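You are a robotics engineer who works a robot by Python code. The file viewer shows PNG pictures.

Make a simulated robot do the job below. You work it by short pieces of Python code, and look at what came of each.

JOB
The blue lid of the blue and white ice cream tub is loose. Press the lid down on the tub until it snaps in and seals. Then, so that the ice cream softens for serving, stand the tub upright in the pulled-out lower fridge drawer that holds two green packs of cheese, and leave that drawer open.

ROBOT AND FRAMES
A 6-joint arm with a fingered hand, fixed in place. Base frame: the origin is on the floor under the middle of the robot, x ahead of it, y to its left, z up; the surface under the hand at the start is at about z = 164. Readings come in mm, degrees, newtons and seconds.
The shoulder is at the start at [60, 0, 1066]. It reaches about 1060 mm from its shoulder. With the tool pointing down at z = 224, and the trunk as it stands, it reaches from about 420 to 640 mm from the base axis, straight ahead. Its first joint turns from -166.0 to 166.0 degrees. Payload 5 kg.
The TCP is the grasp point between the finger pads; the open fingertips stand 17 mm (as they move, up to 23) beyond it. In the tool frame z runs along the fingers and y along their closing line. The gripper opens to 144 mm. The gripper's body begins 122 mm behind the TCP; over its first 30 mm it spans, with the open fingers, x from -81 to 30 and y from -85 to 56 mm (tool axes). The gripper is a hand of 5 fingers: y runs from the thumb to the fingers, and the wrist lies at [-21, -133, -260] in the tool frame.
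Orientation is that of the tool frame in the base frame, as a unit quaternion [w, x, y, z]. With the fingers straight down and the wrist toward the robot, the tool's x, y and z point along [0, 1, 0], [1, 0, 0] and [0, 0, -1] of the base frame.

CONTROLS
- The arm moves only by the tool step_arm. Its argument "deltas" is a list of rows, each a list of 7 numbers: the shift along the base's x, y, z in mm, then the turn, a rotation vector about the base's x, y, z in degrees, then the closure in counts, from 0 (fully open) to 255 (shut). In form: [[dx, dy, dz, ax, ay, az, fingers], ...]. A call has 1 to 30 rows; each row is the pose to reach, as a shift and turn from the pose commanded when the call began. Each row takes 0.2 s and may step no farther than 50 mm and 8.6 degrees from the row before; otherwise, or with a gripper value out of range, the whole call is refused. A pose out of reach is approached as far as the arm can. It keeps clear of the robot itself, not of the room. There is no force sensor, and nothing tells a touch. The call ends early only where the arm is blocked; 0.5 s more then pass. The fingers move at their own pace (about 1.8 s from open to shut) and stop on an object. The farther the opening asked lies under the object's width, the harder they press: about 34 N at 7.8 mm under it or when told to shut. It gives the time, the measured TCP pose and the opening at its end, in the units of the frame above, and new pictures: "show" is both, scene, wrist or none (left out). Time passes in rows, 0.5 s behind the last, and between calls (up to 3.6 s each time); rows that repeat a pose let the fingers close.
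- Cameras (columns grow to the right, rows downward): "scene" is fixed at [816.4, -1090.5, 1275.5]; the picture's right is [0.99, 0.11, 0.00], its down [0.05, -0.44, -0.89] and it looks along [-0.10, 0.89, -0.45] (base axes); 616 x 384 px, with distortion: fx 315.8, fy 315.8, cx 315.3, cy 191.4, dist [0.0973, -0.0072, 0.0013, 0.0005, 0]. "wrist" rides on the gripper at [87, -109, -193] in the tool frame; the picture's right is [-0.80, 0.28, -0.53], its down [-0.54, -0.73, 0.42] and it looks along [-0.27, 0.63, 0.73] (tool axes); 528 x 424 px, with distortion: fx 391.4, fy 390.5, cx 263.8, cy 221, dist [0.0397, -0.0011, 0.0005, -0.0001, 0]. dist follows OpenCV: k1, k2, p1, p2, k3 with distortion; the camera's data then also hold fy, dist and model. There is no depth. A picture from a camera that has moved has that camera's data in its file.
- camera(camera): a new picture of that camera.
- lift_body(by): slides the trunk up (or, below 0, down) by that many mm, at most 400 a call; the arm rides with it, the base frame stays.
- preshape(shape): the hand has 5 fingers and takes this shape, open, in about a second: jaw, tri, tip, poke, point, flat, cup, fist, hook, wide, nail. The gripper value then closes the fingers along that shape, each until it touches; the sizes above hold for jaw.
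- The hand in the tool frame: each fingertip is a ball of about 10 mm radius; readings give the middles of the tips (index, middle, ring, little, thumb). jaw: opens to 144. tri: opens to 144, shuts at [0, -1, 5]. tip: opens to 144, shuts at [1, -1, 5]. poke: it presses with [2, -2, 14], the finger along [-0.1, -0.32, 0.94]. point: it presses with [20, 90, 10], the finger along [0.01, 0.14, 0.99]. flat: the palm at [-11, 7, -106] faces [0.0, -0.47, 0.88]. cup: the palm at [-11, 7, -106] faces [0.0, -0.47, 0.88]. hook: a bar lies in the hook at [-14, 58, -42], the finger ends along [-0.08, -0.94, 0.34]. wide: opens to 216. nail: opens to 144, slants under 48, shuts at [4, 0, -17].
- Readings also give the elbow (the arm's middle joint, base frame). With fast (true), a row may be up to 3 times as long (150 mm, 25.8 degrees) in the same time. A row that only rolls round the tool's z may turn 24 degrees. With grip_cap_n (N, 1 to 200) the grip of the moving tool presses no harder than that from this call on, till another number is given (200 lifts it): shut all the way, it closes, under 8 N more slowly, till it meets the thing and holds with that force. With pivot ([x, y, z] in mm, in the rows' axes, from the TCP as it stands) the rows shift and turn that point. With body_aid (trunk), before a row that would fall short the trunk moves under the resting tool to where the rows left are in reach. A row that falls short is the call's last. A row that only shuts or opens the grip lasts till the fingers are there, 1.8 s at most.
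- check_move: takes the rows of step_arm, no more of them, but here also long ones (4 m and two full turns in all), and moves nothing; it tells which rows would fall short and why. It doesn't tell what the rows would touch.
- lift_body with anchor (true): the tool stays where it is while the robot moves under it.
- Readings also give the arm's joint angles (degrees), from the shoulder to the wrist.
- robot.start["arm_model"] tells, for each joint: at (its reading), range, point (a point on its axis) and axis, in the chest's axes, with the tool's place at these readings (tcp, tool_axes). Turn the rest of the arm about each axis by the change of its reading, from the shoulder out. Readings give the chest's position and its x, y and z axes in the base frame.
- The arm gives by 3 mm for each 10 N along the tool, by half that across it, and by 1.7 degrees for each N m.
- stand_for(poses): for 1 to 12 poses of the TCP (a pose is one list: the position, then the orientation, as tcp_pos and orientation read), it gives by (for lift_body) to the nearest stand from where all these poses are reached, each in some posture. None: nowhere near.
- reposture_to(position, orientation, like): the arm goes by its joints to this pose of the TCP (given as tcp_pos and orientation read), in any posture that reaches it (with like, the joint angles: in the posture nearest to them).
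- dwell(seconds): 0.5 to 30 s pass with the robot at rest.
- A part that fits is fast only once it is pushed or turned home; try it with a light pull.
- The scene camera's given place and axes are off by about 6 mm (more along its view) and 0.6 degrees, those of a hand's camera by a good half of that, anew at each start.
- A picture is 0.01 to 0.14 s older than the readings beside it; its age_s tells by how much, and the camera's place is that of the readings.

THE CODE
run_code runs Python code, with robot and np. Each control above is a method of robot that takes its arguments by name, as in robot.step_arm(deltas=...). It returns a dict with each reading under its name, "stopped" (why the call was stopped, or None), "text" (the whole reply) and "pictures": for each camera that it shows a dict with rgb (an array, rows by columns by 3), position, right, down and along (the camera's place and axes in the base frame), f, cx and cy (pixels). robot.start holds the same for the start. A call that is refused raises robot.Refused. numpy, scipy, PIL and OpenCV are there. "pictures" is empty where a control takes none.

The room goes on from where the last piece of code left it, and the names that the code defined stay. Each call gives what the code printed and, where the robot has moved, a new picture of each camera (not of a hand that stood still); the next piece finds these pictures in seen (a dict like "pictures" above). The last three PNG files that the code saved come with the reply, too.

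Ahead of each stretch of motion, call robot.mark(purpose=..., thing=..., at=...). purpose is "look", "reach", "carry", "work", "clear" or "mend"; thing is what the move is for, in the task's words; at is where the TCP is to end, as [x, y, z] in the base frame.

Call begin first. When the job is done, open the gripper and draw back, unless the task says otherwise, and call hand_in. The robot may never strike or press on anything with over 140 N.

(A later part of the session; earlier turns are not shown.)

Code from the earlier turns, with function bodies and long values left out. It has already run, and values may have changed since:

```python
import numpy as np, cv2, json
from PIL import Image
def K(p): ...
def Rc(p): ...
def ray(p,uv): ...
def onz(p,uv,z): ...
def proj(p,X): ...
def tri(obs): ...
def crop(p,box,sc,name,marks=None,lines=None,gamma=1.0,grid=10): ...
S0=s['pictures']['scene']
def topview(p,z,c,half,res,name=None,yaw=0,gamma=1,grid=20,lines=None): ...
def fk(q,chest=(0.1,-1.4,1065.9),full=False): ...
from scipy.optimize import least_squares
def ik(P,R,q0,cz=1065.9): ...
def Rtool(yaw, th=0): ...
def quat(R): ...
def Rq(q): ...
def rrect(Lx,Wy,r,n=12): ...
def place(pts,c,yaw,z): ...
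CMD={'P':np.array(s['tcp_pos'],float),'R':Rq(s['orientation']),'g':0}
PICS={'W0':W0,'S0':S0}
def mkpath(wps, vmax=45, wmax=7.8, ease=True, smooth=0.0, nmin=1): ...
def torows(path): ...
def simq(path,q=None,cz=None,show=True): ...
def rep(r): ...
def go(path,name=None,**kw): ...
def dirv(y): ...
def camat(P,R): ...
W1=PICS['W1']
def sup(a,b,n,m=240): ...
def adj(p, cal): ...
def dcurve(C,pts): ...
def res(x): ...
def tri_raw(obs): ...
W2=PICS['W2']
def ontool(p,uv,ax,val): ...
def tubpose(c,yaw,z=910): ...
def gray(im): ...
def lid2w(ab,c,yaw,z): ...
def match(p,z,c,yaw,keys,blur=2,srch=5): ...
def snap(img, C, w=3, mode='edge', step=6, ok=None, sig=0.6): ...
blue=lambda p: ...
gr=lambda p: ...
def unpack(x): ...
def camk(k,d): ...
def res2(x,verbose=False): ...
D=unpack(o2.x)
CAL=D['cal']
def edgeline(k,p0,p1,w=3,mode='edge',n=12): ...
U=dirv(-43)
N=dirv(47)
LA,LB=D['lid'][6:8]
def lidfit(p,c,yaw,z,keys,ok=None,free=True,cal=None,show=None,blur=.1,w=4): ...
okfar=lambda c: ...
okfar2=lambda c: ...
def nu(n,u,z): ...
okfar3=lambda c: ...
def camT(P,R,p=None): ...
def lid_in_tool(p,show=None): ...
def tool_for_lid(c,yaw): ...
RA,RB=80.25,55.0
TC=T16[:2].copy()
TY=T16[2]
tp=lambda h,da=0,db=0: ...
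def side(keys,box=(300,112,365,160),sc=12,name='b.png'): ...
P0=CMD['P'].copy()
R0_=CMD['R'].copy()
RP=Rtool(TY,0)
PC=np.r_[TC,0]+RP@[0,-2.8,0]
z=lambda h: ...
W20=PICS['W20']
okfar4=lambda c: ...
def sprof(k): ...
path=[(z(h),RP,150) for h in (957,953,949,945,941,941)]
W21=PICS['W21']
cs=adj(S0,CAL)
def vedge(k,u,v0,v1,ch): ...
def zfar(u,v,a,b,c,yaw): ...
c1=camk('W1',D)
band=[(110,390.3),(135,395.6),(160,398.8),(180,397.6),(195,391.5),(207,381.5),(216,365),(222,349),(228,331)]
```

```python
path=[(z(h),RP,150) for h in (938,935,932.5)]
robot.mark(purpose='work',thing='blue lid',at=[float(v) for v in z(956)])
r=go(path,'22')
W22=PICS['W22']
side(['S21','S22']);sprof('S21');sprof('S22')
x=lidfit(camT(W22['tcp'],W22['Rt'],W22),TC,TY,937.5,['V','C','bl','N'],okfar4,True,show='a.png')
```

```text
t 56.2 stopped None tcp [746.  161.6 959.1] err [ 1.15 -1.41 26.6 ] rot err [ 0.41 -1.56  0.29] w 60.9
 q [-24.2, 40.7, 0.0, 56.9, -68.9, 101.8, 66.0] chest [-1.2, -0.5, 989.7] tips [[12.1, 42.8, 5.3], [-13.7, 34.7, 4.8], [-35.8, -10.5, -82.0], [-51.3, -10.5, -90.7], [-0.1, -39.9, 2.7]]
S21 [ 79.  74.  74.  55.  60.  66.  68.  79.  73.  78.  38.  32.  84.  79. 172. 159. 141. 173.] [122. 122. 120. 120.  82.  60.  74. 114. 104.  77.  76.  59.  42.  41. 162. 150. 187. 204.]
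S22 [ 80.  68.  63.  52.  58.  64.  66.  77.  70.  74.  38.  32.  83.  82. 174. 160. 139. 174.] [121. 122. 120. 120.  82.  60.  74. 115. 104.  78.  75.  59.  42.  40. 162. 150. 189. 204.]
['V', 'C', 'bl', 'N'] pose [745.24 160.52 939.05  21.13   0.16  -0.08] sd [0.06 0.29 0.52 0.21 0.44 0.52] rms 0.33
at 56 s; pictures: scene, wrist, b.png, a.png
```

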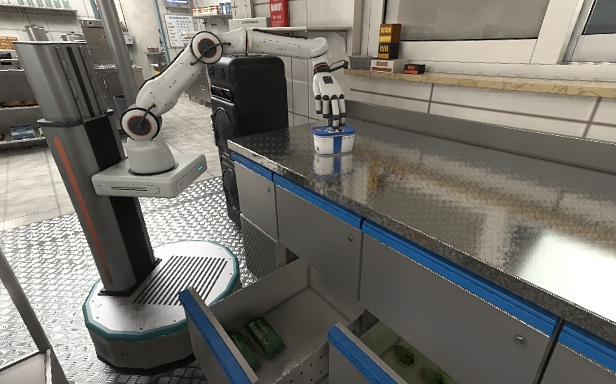

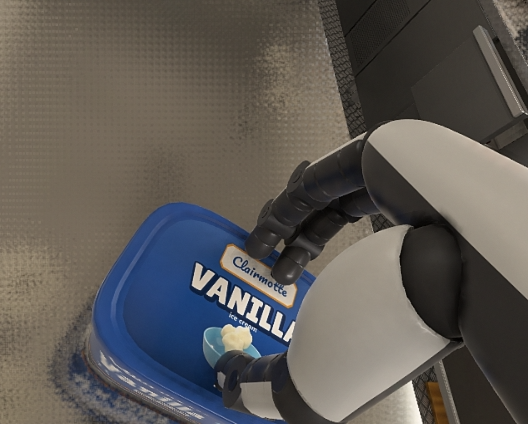

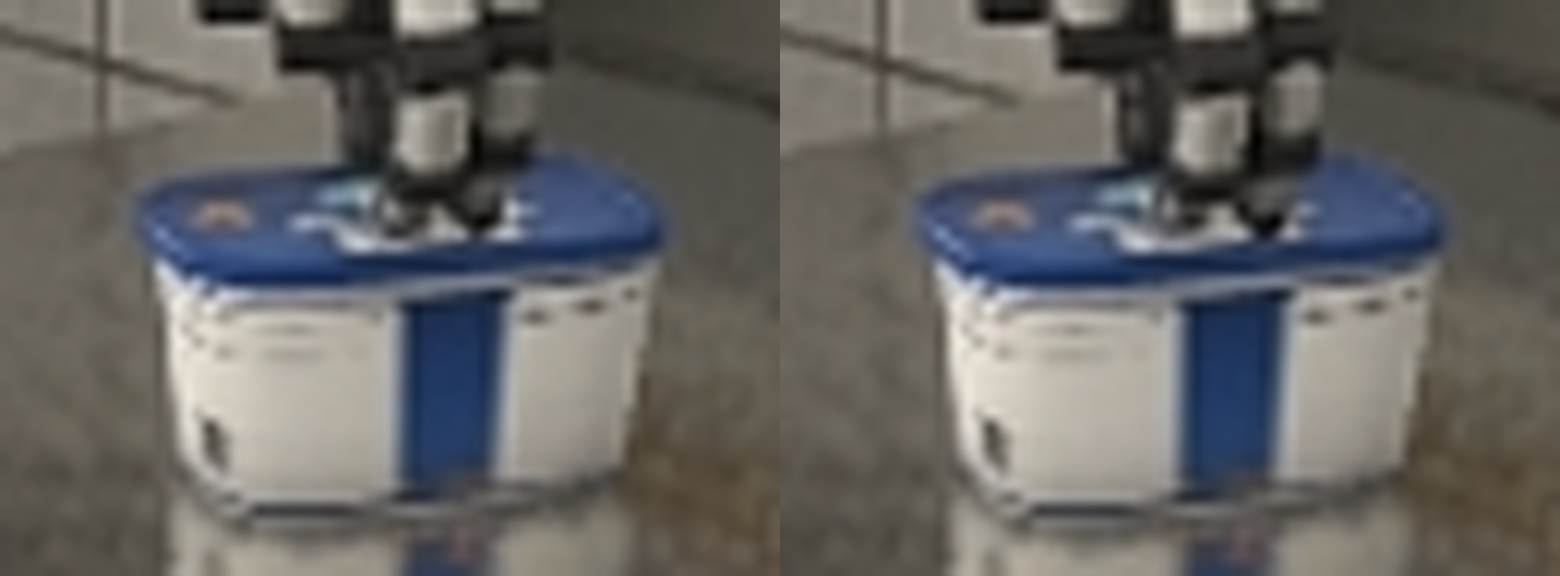

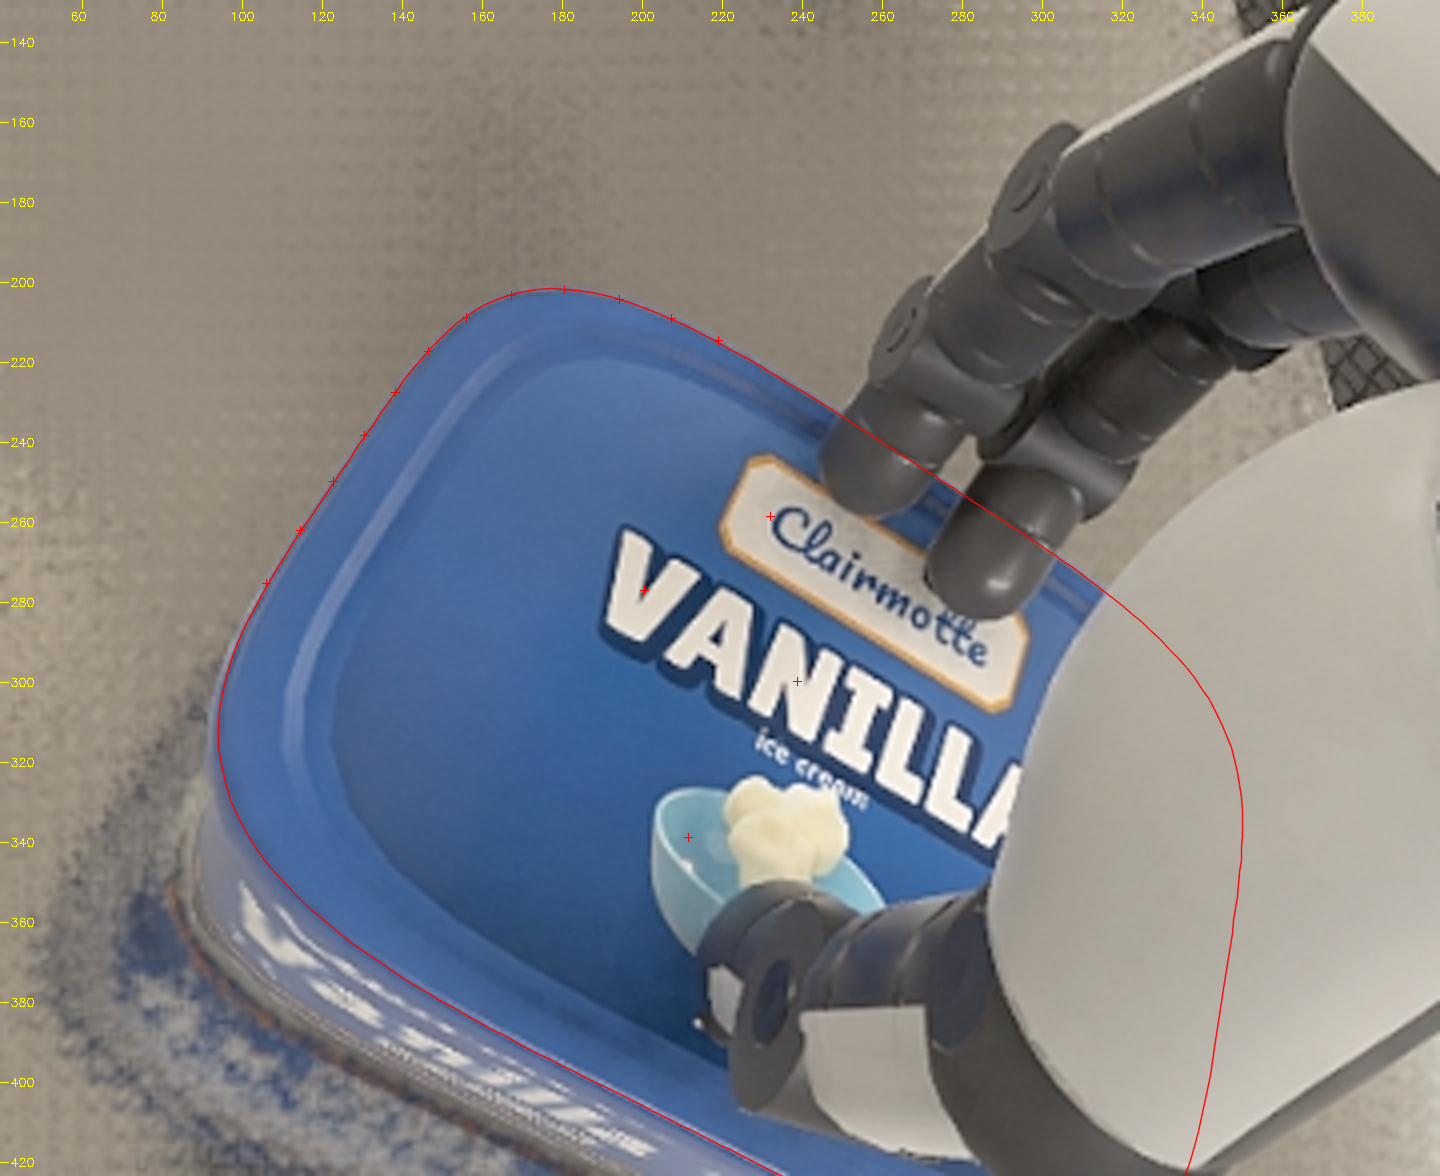

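```python
path=[(z(942),RP,150),(z(953),RP,150),(z(963),RP,150),(z(969),RP,130),(z(970),RP,70),(z(970),RP,14)]
robot.mark(purpose='reach',thing='ice cream tub',at=[float(v) for v in z(936)])
r=go(path,'23')
W23=PICS['W23'];sprof('S20');sprof('S23')
x=lidfit(camT(CMD['P'],CMD['R'],W23),TC,TY,938.5,['V','C','bl','N','e','sc','br'],okfar4,True)
un=lambda X:np.c_[np.atleast_2d(X)@U,np.atleast_2d(X)@N,np.atleast_2d(X)[:,2]].round()
cw=camk('W0',D)
for zf in (164,175):
    print('floor',zf,'left crease',un(onz(cs,[(309,286),(263,313.5)],zf)).tolist(),'back',un(onz(cs,[(350,320)],zf)).tolist(),'right crease',un(onz(cw,[(112.5,261),(160,408),(132,423)],zf)).tolist())
for zz in (350,360,370,380):
    print(zz,'left top',un(onz(cs,[(207,307),(300,257)],zz)).tolist(),'right top S',un(onz(cs,[(275,383),(328,341)],zz)).tolist(),'W',un(onz(cw,[(138.5,254),(187,402)],zz)).tolist())
def pl(p,uv,axis,val):
    d=ray(p,np.array(uv,float).reshape(-1,2));o=p['position'];return o+d*((val-o@axis)/(d@axis))[:,None]
print('front top',un(onz(cs,[(192,285.5),(187,288.5),(178.5,293.5),(258,379)],460)).tolist())
print('upper front bottom edge',un(pl(cw,[(165,247),(5,282)],N,376)).tolist(),un(pl(cs,[(358,301),(299,257)],N,376)).tolist())
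print('handle',un(tri([(cs,(360.5,221.5)),(cw,(226.5,191))])[0]),un(tri([(cs,(360.3,227.5)),(cw,(224,196.5))])[0]))
def floorview(p,zf,name):
    c=600*U+250*N;return topview(p,zf,c,300,.75,name,yaw=-43,gamma=.6,grid=50)
Image.fromarray(np.hstack([floorview(cs,164,None),floorview(cw,164,None)])).save('a.png')
Image.fromarray(np.hstack([floorview(cs,215,None),floorview(cw,215,None)])).save('b.png')
```

```text
t 58.3 stopped None tcp [744.4 161.4 970.7] err [-0.45 -1.61  0.7 ] rot err [-0.2  -0.15  0.04] w 134.0
 q [-24.4, 41.2, 0.0, 54.0, -70.8, 106.1, 62.0] chest [1.3, 0.5, 989.9] tips [[13.0, 77.6, 6.5], [-12.3, 77.8, 5.6], [-34.8, -10.1, -78.9], [-51.2, -11.8, -88.4], [-0.9, -80.2, 4.2]]
S20 [ 74.  76.  74.  56.  60.  66.  68.  79.  72.  77.  39.  33.  84.  83. 175. 160. 140. 175.] [121. 121. 120. 120.  82.  61.  75. 117. 104.  77.  75.  58.  43.  40. 161. 148. 186. 202.]
S23 [ 56.  72.  95.  79.  80.  76.  60.  64.  74.  80.  35.  30.  79.  78. 169. 157. 140. 172.] [122. 121. 121. 117.  80.  61.  73. 122. 108.  78.  76.  59.  39.  40. 162. 150. 185. 204.]
['V', 'C', 'bl', 'N', 'e', 'sc', 'br'] pose [745.77 161.41 938.14  21.2    0.36  -0.02] sd [0.07 0.21 0.36 0.14 0.29 0.29] rms 0.39
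floor 164 left crease [[406.0, 516.0, 164.0], [401.0, 255.0, 164.0]] back [[678.0, 521.0, 164.0]] right crease [[796.0, 467.0, 164.0], [796.0, 12.0, 164.0], [714.0, 11.0, 164.0]]
floor 175 left crease [[415.0, 509.0, 175.0], [410.0, 250.0, 175.0]] back [[685.0, 513.0, 175.0]] right crease [[792.0, 464.0, 175.0], [792.0, 13.0, 175.0], [711.0, 12.0, 175.0]]
350 left top [[391.0, 32.0, 350.0], [390.0, 478.0, 350.0]] right top S [[798.0, 64.0, 350.0], [800.0, 275.0, 350.0]] W [[804.0, 415.0, 350.0], [798.0, 10.0, 350.0]]
360 left top [[401.0, 29.0, 360.0], [400.0, 470.0, 360.0]] right top S [[804.0, 61.0, 360.0], [806.0, 269.0, 360.0]] W [[800.0, 412.0, 360.0], [794.0, 11.0, 360.0]]
370 left top [[411.0, 26.0, 370.0], [410.0, 462.0, 370.0]] right top S [[810.0, 57.0, 370.0], [811.0, 264.0, 370.0]] W [[795.0, 409.0, 370.0], [790.0, 12.0, 370.0]]
380 left top [[422.0, 23.0, 380.0], [421.0, 454.0, 380.0]] right top S [[816.0, 54.0, 380.0], [817.0, 258.0, 380.0]] W [[791.0, 406.0, 380.0], [786.0, 13.0, 380.0]]
front top [[371.0, 1.0, 460.0], [374.0, -17.0, 460.0], [378.0, -48.0, 460.0], [825.0, 0.0, 460.0]]
upper front bottom edge [[816.0, 376.0, 489.0], [480.0, 376.0, 494.0]] [[834.0, 376.0, 485.0], [517.0, 376.0, 477.0]]
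handle [[829. 369. 791.]] [[832. 367. 772.]]
at 58 s; pictures: scene, wrist, a.png, b.png
```

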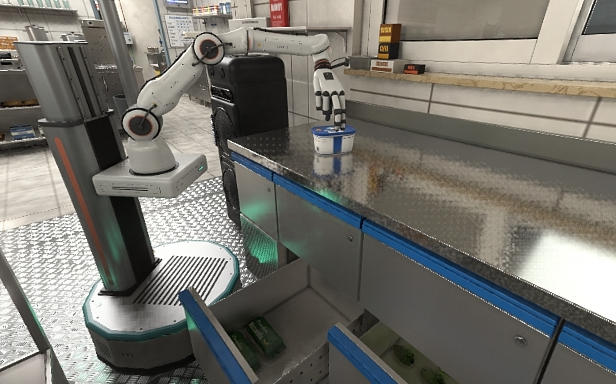

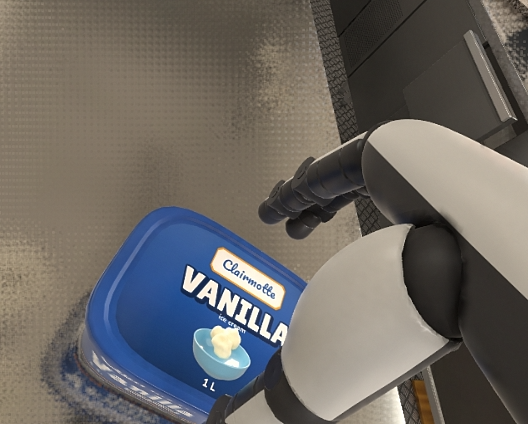

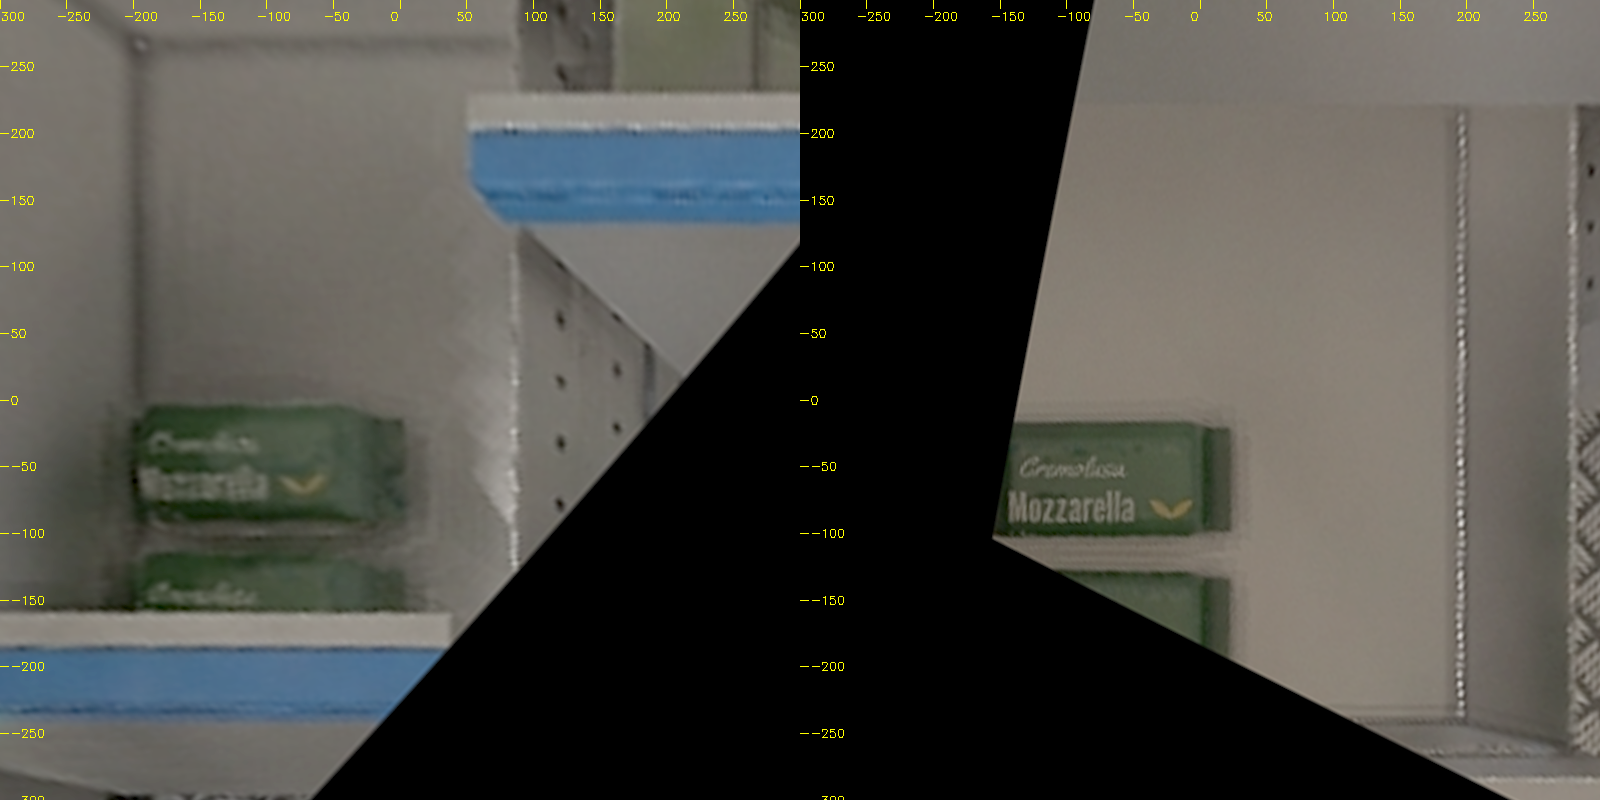

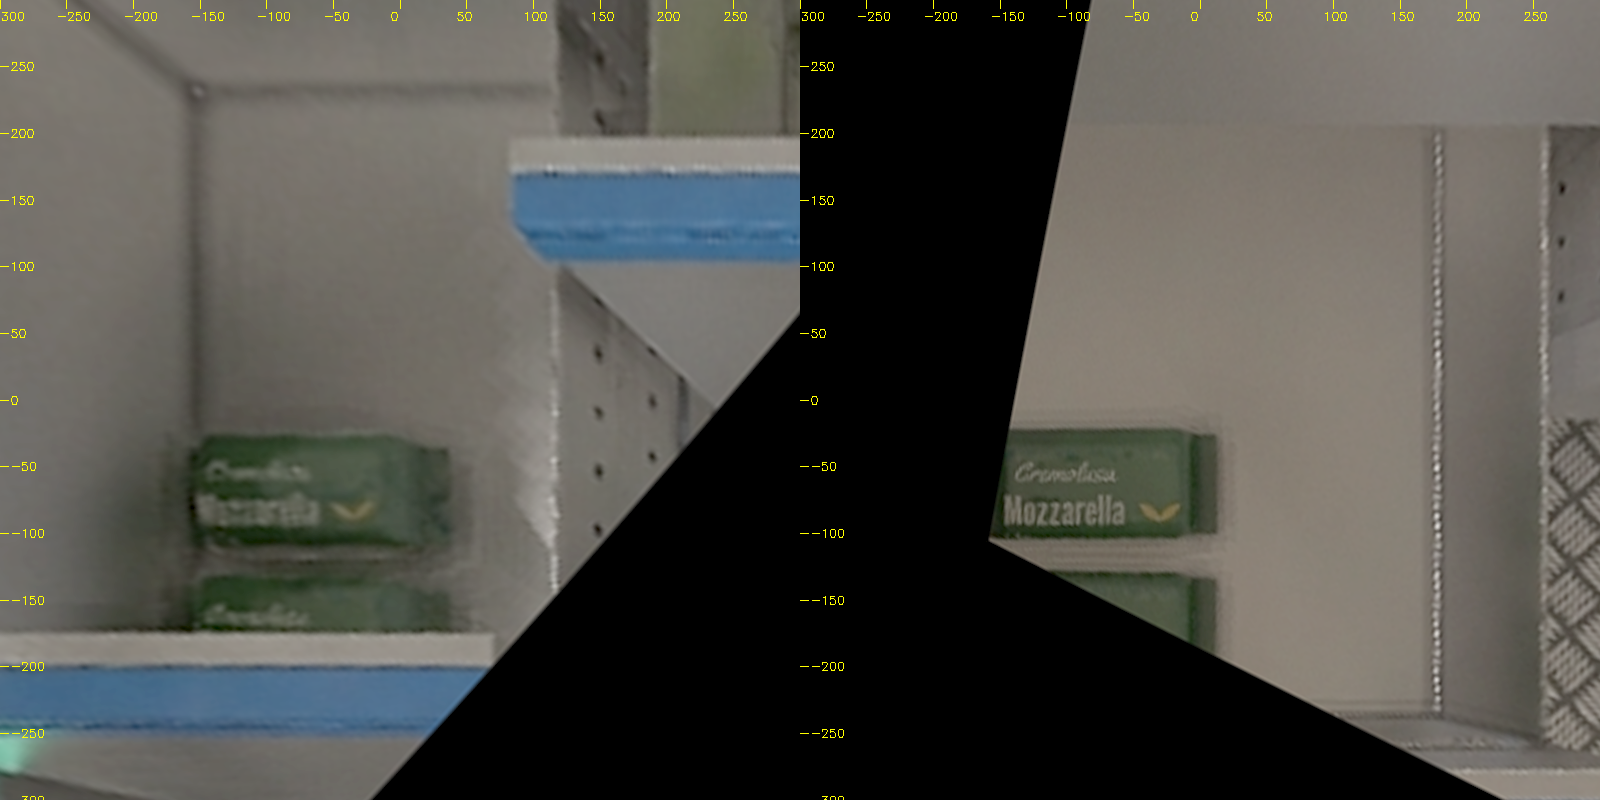

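```python
PG=np.array([745.4,164.4,936.5])
path=[(PG+[0,0,24],RP,14),(PG+[0,0,12],RP,14),(PG+[0,0,3],RP,14),(PG,RP,14),(PG,RP,76),(PG,RP,76),(PG,RP,76)]
robot.mark(purpose='reach',thing='ice cream tub',at=[float(v) for v in PG])
r=go(path,'24',grip_cap_n=30)
x=lidfit(camT(CMD['P'],CMD['R'],PICS['W24']),TC,TY,938.5,['V','C','bl','N','e','sc','br'],okfar4,True)
X24=x;print('in tool',RP.T@(x[:3]-CMD['P']))
path=[(PG+[0,0,h],RP,76) for h in (2,4.5,7.5,10)]
robot.mark(purpose='carry',thing='ice cream tub',at=[float(v) for v in nu(232,684,250)])
r=go(path,'25')
x=lidfit(camT(CMD['P'],CMD['R'],PICS['W25']),TC,TY,947,['V','C','bl','N','e','sc','br'],okfar4,True,show='a.png')
print('in tool',RP.T@(x[:3]-CMD['P']))
side(['S24','S25'],box=(300,112,365,165))
```

```text
t 61.3 stopped None tcp [744.6 164.3 937. ] err [-0.8 -0.1  0.5] rot err [0.   0.   0.04] w 116.3
 q [-24.4, 41.8, 0.0, 57.6, -68.6, 101.6, 66.7] chest [1.4, 0.5, 989.9] tips [[11.3, 67.1, 5.9], [-11.8, 67.6, 6.7], [-35.1, -6.4, -91.8], [-52.1, -7.4, -100.1], [0.1, -67.2, 4.7]]
['V', 'C', 'bl', 'N', 'e', 'sc', 'br'] pose [745.91 160.58 938.26  21.28   0.07  -0.04] sd [0.07 0.22 0.34 0.16 0.3  0.29] rms 0.8
in tool [-0.92  3.75 -1.76]
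t 63.1 stopped None tcp [744.8 163.7 947.7] err [-0.6 -0.7  1.2] rot err [-0.11 -0.02  0.04] w 116.3
 q [-24.5, 41.5, 0.0, 56.8, -69.3, 102.9, 65.4] chest [1.6, 0.6, 989.8] tips [[11.3, 67.1, 5.9], [-11.8, 67.6, 6.7], [-34.7, -7.1, -93.0], [-52.1, -7.4, -100.1], [0.1, -67.2, 4.7]]
['V', 'C', 'bl', 'N', 'e', 'sc', 'br'] pose [746.15 160.65 948.06  21.21   0.01   0.61] sd [0.07 0.2  0.31 0.16 0.3  0.31] rms 0.72
in tool [-0.66  3.76 -1.56]
at 63 s; pictures: scene, wrist, a.png, b.png
```

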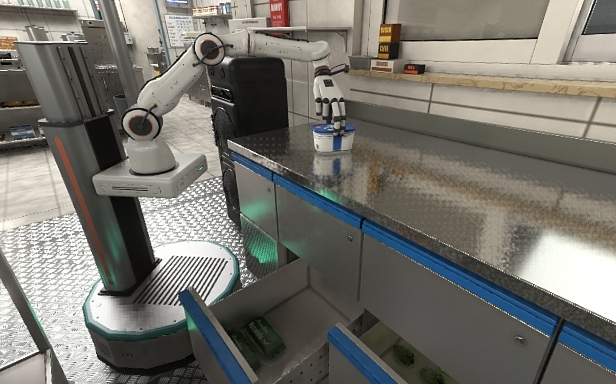

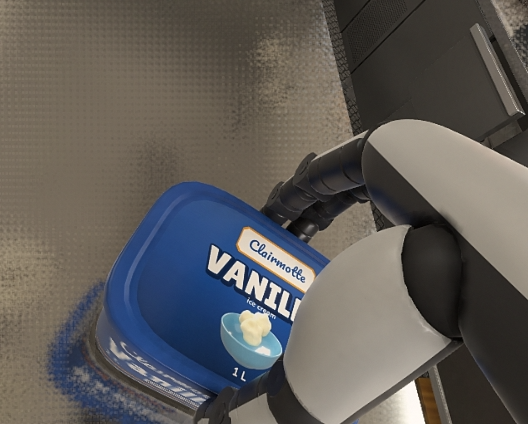

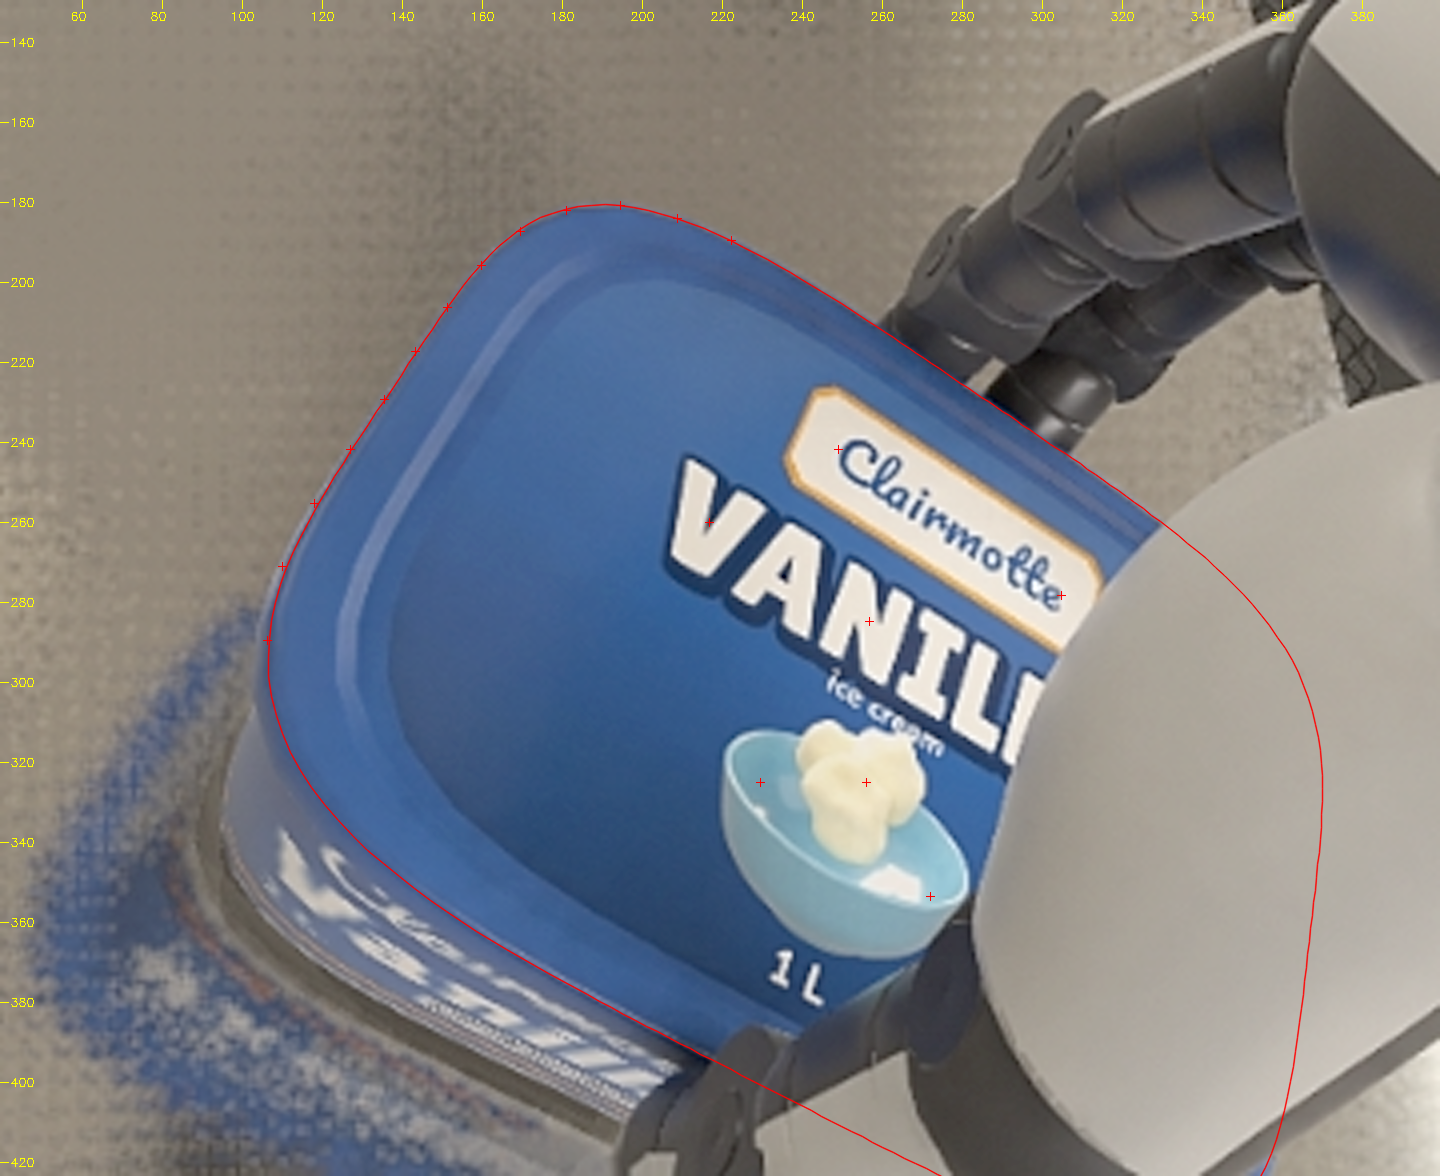

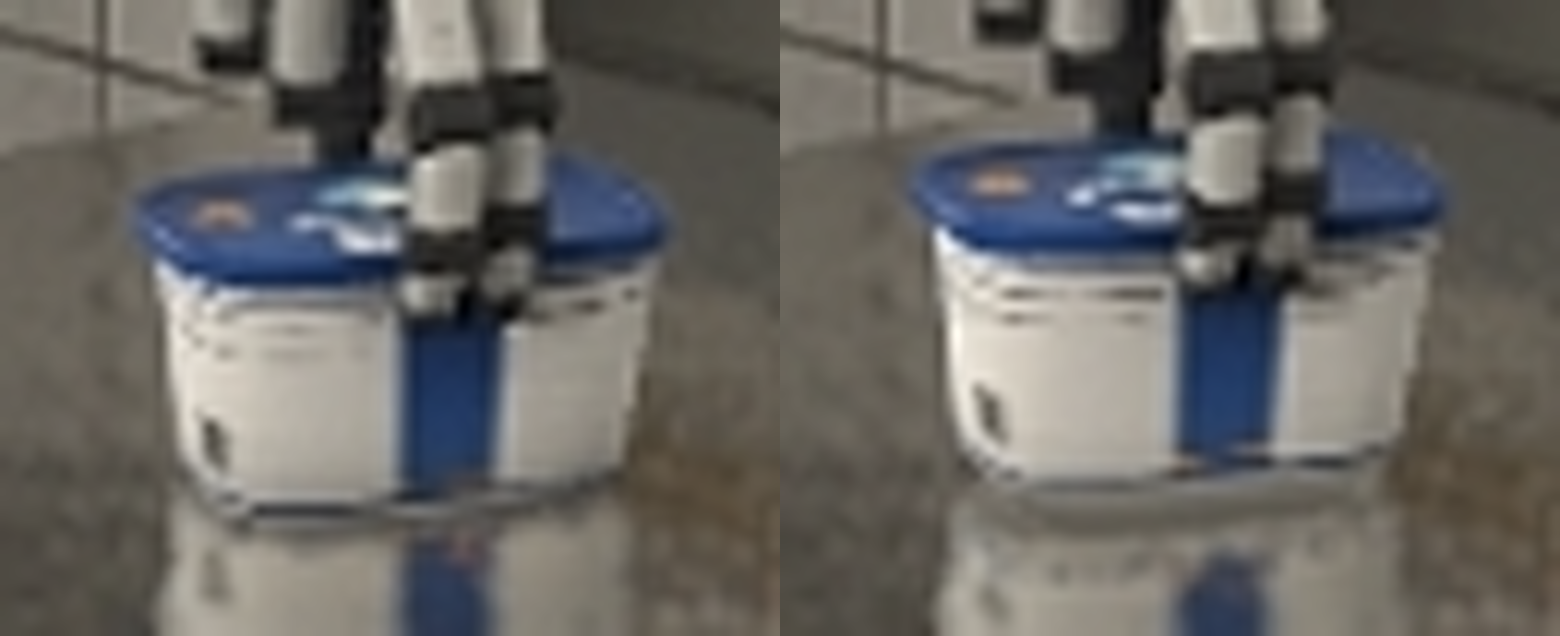

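```python
RD=Rtool(47,0)
PA=nu(222,684,930)
path=mkpath([(PG+[0,0,30]-25*N+10*U,Rtool(23,0),76),(nu(268,655,966),Rtool(44,0),76),(PA,RD,76)],vmax=34,smooth=1.5)
q=simq(path)
for P,R,g in path: print(un(P).ravel(),end=' ')
for cz,z0 in ((990,930),(690,630),(590,530)):
    print('\ntrunk',cz)
    simq([(nu(222,684,zz),RD,0) for zz in np.linspace(z0,250,6)],q,cz)
print(robot.check_move(deltas=torows(path))['text'])
print(robot.stand_for(poses=[[*map(float,nu(222,684,250)),*map(float,quat(RD))]])['text'])
```

```text
[741. 153. 956.] [-24.  40.   0.  59. -69. 102.  65.] 0.0 elbow [ 294.  102. 1237.]
[734. 124. 962.] [-22.  35.   0.  65. -67.  97.  65.] 0.0 elbow [ 279.   86. 1257.]
[727.  94. 966.] [-19.  31.   0.  71. -65.  92.  65.] 0.0 elbow [ 264.   70. 1272.]
[721.  63. 966.] [-17.  28.   0.  76. -63.  87.  65.] 0.0 elbow [ 250.   56. 1285.]
[715.  32. 966.] [-14.  25.   0.  80. -62.  82.  64.] 0.0 elbow [ 238.   42. 1295.]
[709.   1. 966.] [-11.  22.   0.  84. -60.  77.  62.] 0.0 elbow [ 225.   30. 1303.]
[703. -31. 966.] [ -7.  20.   0.  87. -59.  72.  61.] 0.0 elbow [ 214.   19. 1310.]
[698. -62. 966.] [ -4.  18.   0.  90. -57.  68.  58.] 0.0 elbow [ 204.    9. 1315.]
[692. -93. 966.] [ -0.  16.   0.  92. -55.  64.  55.] 0.0 elbow [ 195.   -0. 1319.]
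[ 686. -124.  966.] [  3.  15.   0.  94. -52.  60.  52.] 0.0 elbow [ 188.   -8. 1322.]
[ 680. -156.  966.] [  7.  14.   0.  95. -49.  56.  47.] 0.0 elbow [ 182.  -16. 1324.]
[ 674. -187.  966.] [ 11.  14.   0.  96. -46.  52.  43.] 0.0 elbow [ 178.  -24. 1325.]
[ 668. -218.  965.] [ 15.  13.   0.  96. -42.  49.  37.] 0.0 elbow [ 176.  -32. 1325.]
[ 663. -247.  959.] [ 18.  14.   0.  96. -38.  45.  32.] 0.0 elbow [ 177.  -40. 1324.]
[ 657. -275.  949.] [ 22.  15.   0.  96. -34.  42.  27.] 0.0 elbow [ 179.  -49. 1322.]
[ 653. -295.  936.] [ 24.  16.   0.  97. -31.  39.  23.] 0.0 elbow [ 183.  -57. 1319.]
[ 652. -304.  930.] [ 25.  17.   0.  97. -30.  38.  22.] 0.0 elbow [ 185.  -61. 1318.]
[438. 617. 956.] [452. 591. 962.] [468. 565. 966.] [485. 538. 966.] [501. 511. 966.] [518. 484. 966.] [535. 457. 966.] [552. 430. 966.] [569. 404. 966.] [586. 377. 966.] [603. 350. 966.] [620. 323. 966.] [637. 296. 965.] [653. 271. 959.] [668. 247. 949.] [679. 230. 936.] [684. 222. 930.] 
trunk 990
[ 652. -304.  930.] [ 25.  17.   0.  97. -30.  38.  22.] 0.0 elbow [ 186.  -61. 1318.]
[ 652. -304.  794.] [ 25.  27.   0. 104. -42.  20.  45.] 0.0 elbow [ 234.  -84. 1289.]
[ 652. -304.  658.] [ 25.  41.   0. 104. -95.  12. 104.] 0.0 elbow [ 297. -114. 1231.]
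[ 652. -304.  522.] [  25.   59.    0.   96. -140.   17.  146.] 0.0 elbow [ 352. -140. 1138.]
[ 652. -304.  386.] [  25.   79.    0.   81. -151.   22.  156.] 0.0 elbow [ 380. -153. 1019.]
[ 652. -304.  250.] [  25.  103.    0.   54. -145.   19.  151.] 0.0 elbow [ 363. -145.  873.]

trunk 690
[ 652. -304.  630.] [ 25.  17.   0.  97. -30.  38.  22.] 0.0 elbow [ 186.  -61. 1018.]
[ 652. -304.  554.] [ 25.  22.   0. 102. -34.  27.  32.] 0.0 elbow [ 210.  -72. 1005.]
[ 652. -304.  478.] [ 25.  28.   0. 104. -46.  19.  50.] 0.0 elbow [241. -87. 984.]
[ 652. -304.  402.] [ 25.  36.   0. 104. -73.  13.  81.] 0.0 elbow [ 276. -104.  953.]
[ 652. -304.  326.] [  25.   45.    0.  102. -111.   13.  119.] 0.0 elbow [ 311. -121.  912.]
[ 652. -304.  250.] [  25.   55.    0.   98. -135.   16.  142.] 0.0 elbow [ 342. -135.  860.]

trunk 590
[ 652. -304.  530.] [ 25.  17.   0.  97. -30.  38.  22.] 0.0 elbow [186. -61. 918.]
[ 652. -304.  474.] [ 25.  20.   0. 101. -32.  30.  29.] 0.0 elbow [202. -69. 909.]
[ 652. -304.  418.] [ 25.  24.   0. 103. -38.  23.  39.] 0.0 elbow [224. -79. 896.]
[ 652. -304.  362.] [ 25.  30.   0. 104. -50.  17.  55.] 0.0 elbow [248. -91. 879.]
[ 652. -304.  306.] [ 25.  36.   0. 104. -71.  13.  79.] 0.0 elbow [ 274. -103.  855.]
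[ 652. -304.  250.] [ 25.  42.   0. 103. -99.  12. 108.] 0.0 elbow [ 301. -115.  826.]
every row is in reach
fingertips at the last pose, as now bent (base frame): [[708.0, -341.0, 925.0], [692.0, -358.0, 925.0], [622.0, -325.0, 1024.0], [610.0, -336.0, 1031.0], [602.0, -258.0, 926.0]]
by: -200.0
at 63 s; pictures: scene, wrist
```

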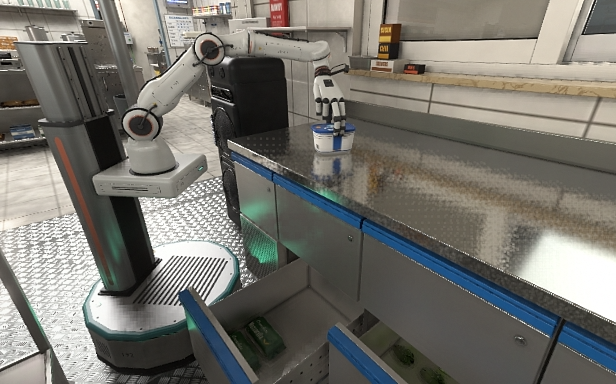

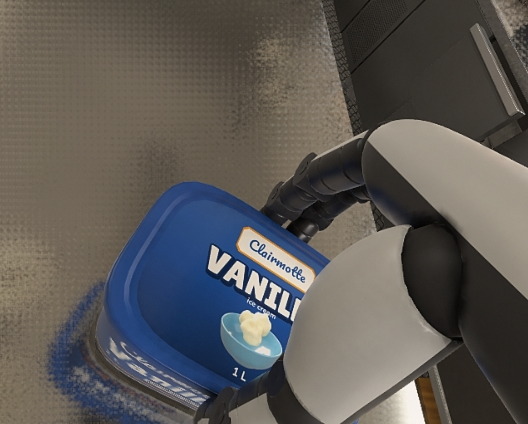

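```python
robot.mark(purpose='carry',thing='ice cream tub',at=[float(v) for v in nu(222,684,250)])
r=go(path,'26')
x=lidfit(camT(CMD['P'],CMD['R'],PICS['W26']),(CMD['P']+RD@[-.7,3.7,0])[:2],47,CMD['P'][2]+1.6,['V','C','bl','N','e','sc','br'],okfar4,True)
print('in tool',RD.T@(x[:3]-CMD['P']))
crop(PICS['W26'],(0,0,528,424),3,'a.png',grid=20,gamma=.7)
crop(PICS['S26'],(60,0,460,384),3,'b.png',grid=20,gamma=.8)
```

```text
t 67.6 stopped None tcp [ 651.5 -303.4  931. ] err [-0.15  0.73  1.  ] rot err [-0.26  0.01 -0.08] w 115.9
 q [25.4, 16.2, 0.0, 97.0, -29.8, 37.7, 21.7] chest [1.9, 0.6, 989.7] tips [[11.3, 67.1, 5.9], [-11.8, 67.6, 6.7], [-34.7, -7.1, -93.0], [-52.1, -7.4, -100.1], [0.1, -67.2, 4.7]]
['V', 'C', 'bl', 'N', 'sc', 'br'] pose [ 654.07 -306.95  931.8    46.79   -0.26    1.61] sd [0.08 0.22 0.36 0.2  0.39 0.45] rms 0.58
in tool [-0.42  3.69 -1.8 ]
at 68 s; pictures: scene, wrist, a.png, b.png
```

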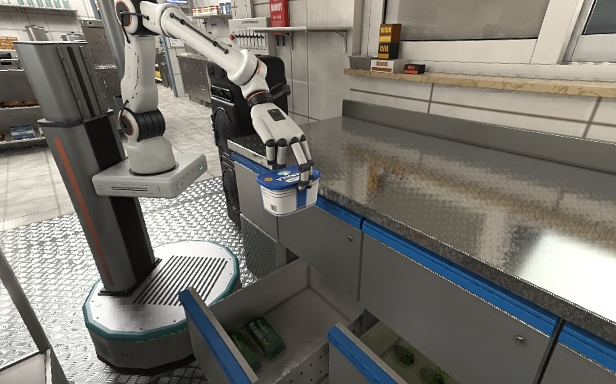

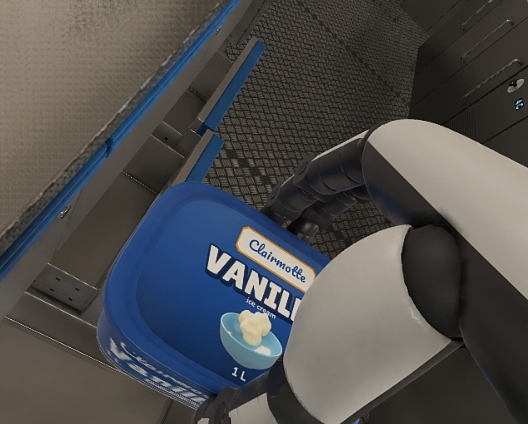

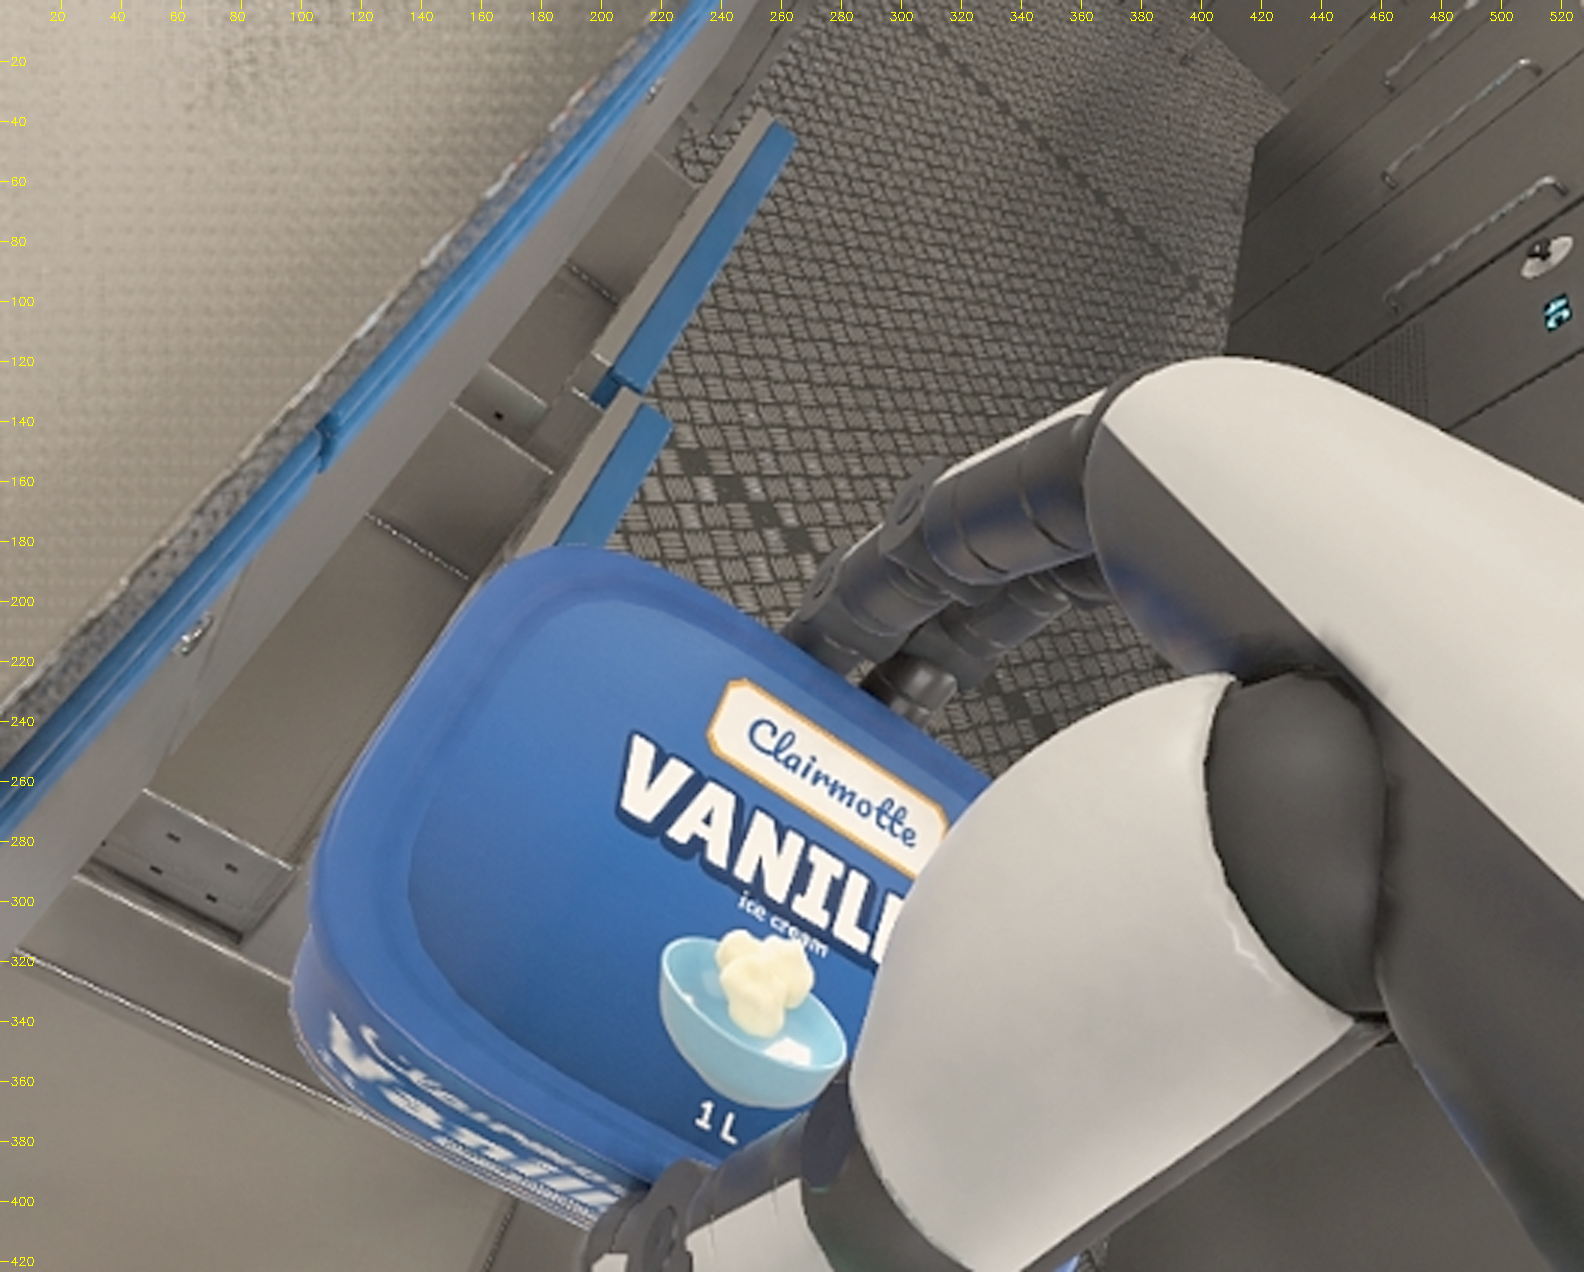

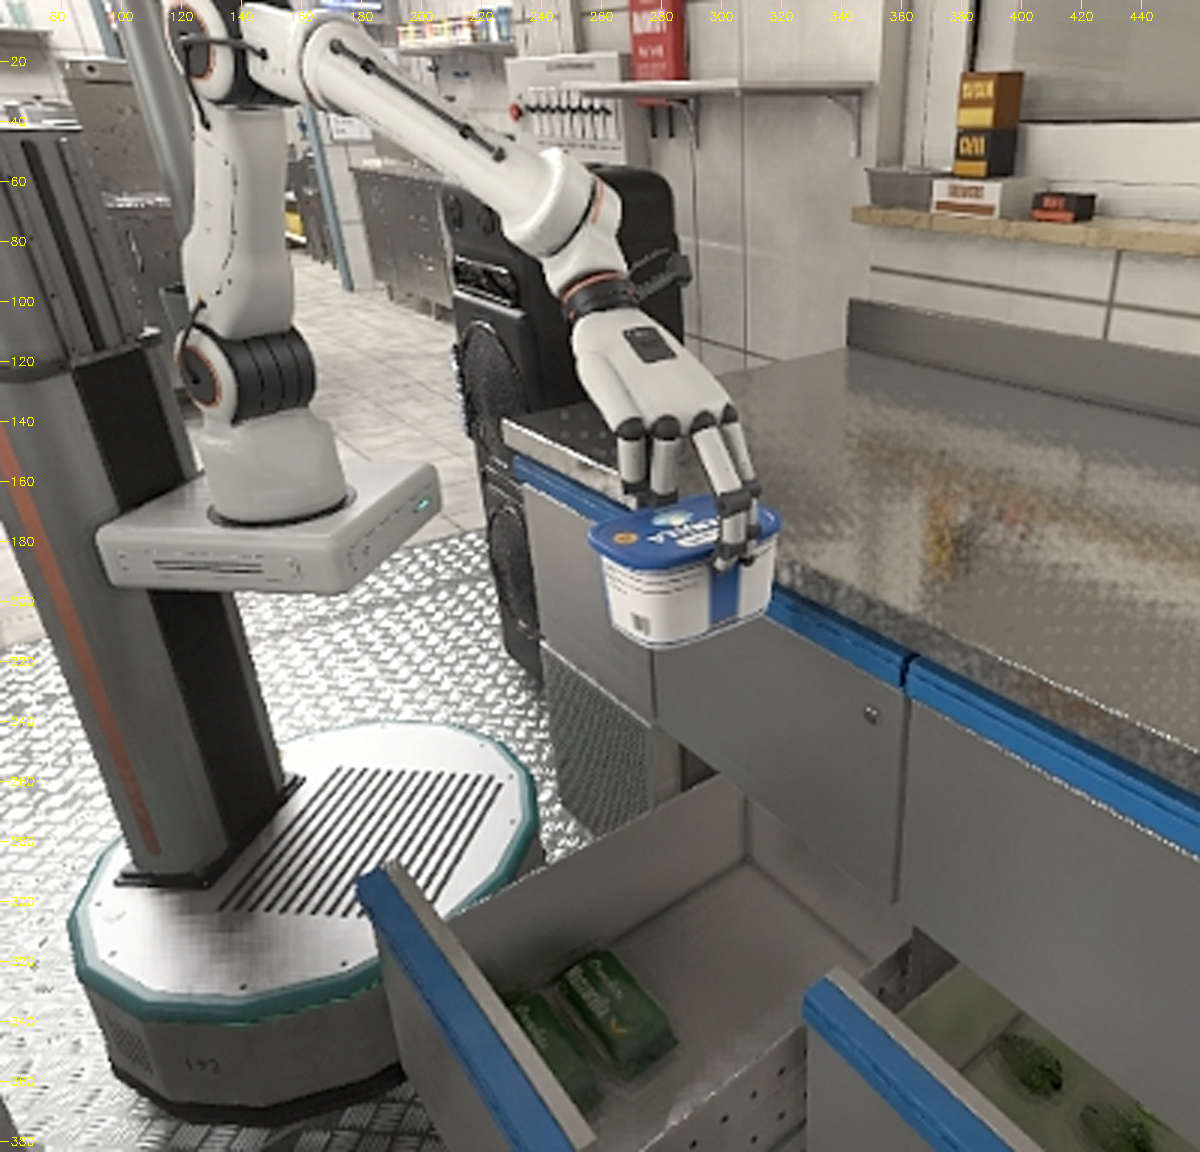

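```python
robot.mark(purpose='carry',thing='ice cream tub',at=[float(v) for v in nu(222,684,250)])
r=robot.lift_body(by=-395);CMD['P']=CMD['P']-[0,0,395];rep(r);print(r['text'])
for c_,k in (('wrist','W'),('scene','S')):
    p=robot.camera(camera=c_)['pictures'][c_];p['tcp']=np.array(r['tcp_pos']);p['Rt']=Rq(r['orientation']);p['tips']=np.array(r['fingertips']);PICS[k+'27']=p
W27=PICS['W27'];c27=adj(camT(W27['tcp'],W27['Rt'],W27),CAL)
x=lidfit(camT(W27['tcp'],W27['Rt'],W27),(W27['tcp']+RD@[-.7,3.7,0])[:2],47,W27['tcp'][2]+1.6,['V','C','bl','N','e','sc','br'],okfar4,True)
print('in tool',W27['Rt'].T@(x[:3]-W27['tcp']))
Ln=lambda u,z:np.array([nu(n,u,z) for n in np.linspace(100,480,12)])
crop(W27,(0,0,528,424),3,'a.png',grid=20,gamma=.6,lines=[proj(c27,Ln(797,164)),proj(c27,Ln(799,356))])
crop(PICS['S27'],(150,170,420,384),5,'b.png',grid=20,gamma=.7)
```

```text
t 72.8 stopped None tcp [ 652.5 -303.9  537.1] err [0.85 0.23 2.1 ] rot err [-0.26  0.01 -0.08] w 116.9
 q [25.5, 16.5, 0.0, 97.1, -29.7, 37.3, 21.9] chest [1.4, -0.5, 598.3] tips [[12.8, 67.1, 5.7], [-13.0, 66.7, 5.8], [-36.2, -6.7, -92.2], [-52.1, -7.4, -100.1], [0.1, -67.2, 4.7]]
clock: 72.8
tcp_pos: [652.5, -303.9, 537.1]
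orientation: [0.002, 0.917, 0.398, -0.001]
gripper_width: 116.9
shape: tri
fingertips: [[12.8, 67.1, 5.7], [-13.0, 66.7, 5.8], [-36.2, -6.7, -92.2], [-52.1, -7.4, -100.1], [0.1, -67.2, 4.7]]
joint angles: [25.5, 16.5, 0.0, 97.1, -29.7, 37.3, 21.9]
elbow: [183.5, -59.0, 926.7]
trunk travel left (down, up): [-5.0, 585.0]
chest position: [1.4, -0.5, 598.3]
chest axes: [[1.0, 0.0, -0.0014], [0.0, 1.0, 0.0005], [0.0014, -0.0005, 1.0]]
['V', 'C', 'bl', 'N', 'e', 'sc', 'br'] pose [ 655.04 -306.71  538.54   47.1    -0.15    2.75] sd [0.06 0.19 0.29 0.17 0.3  0.38] rms 0.62
in tool [-0.32  3.78 -1.43]
at 73 s; pictures: scene, wrist, a.png, b.png
```

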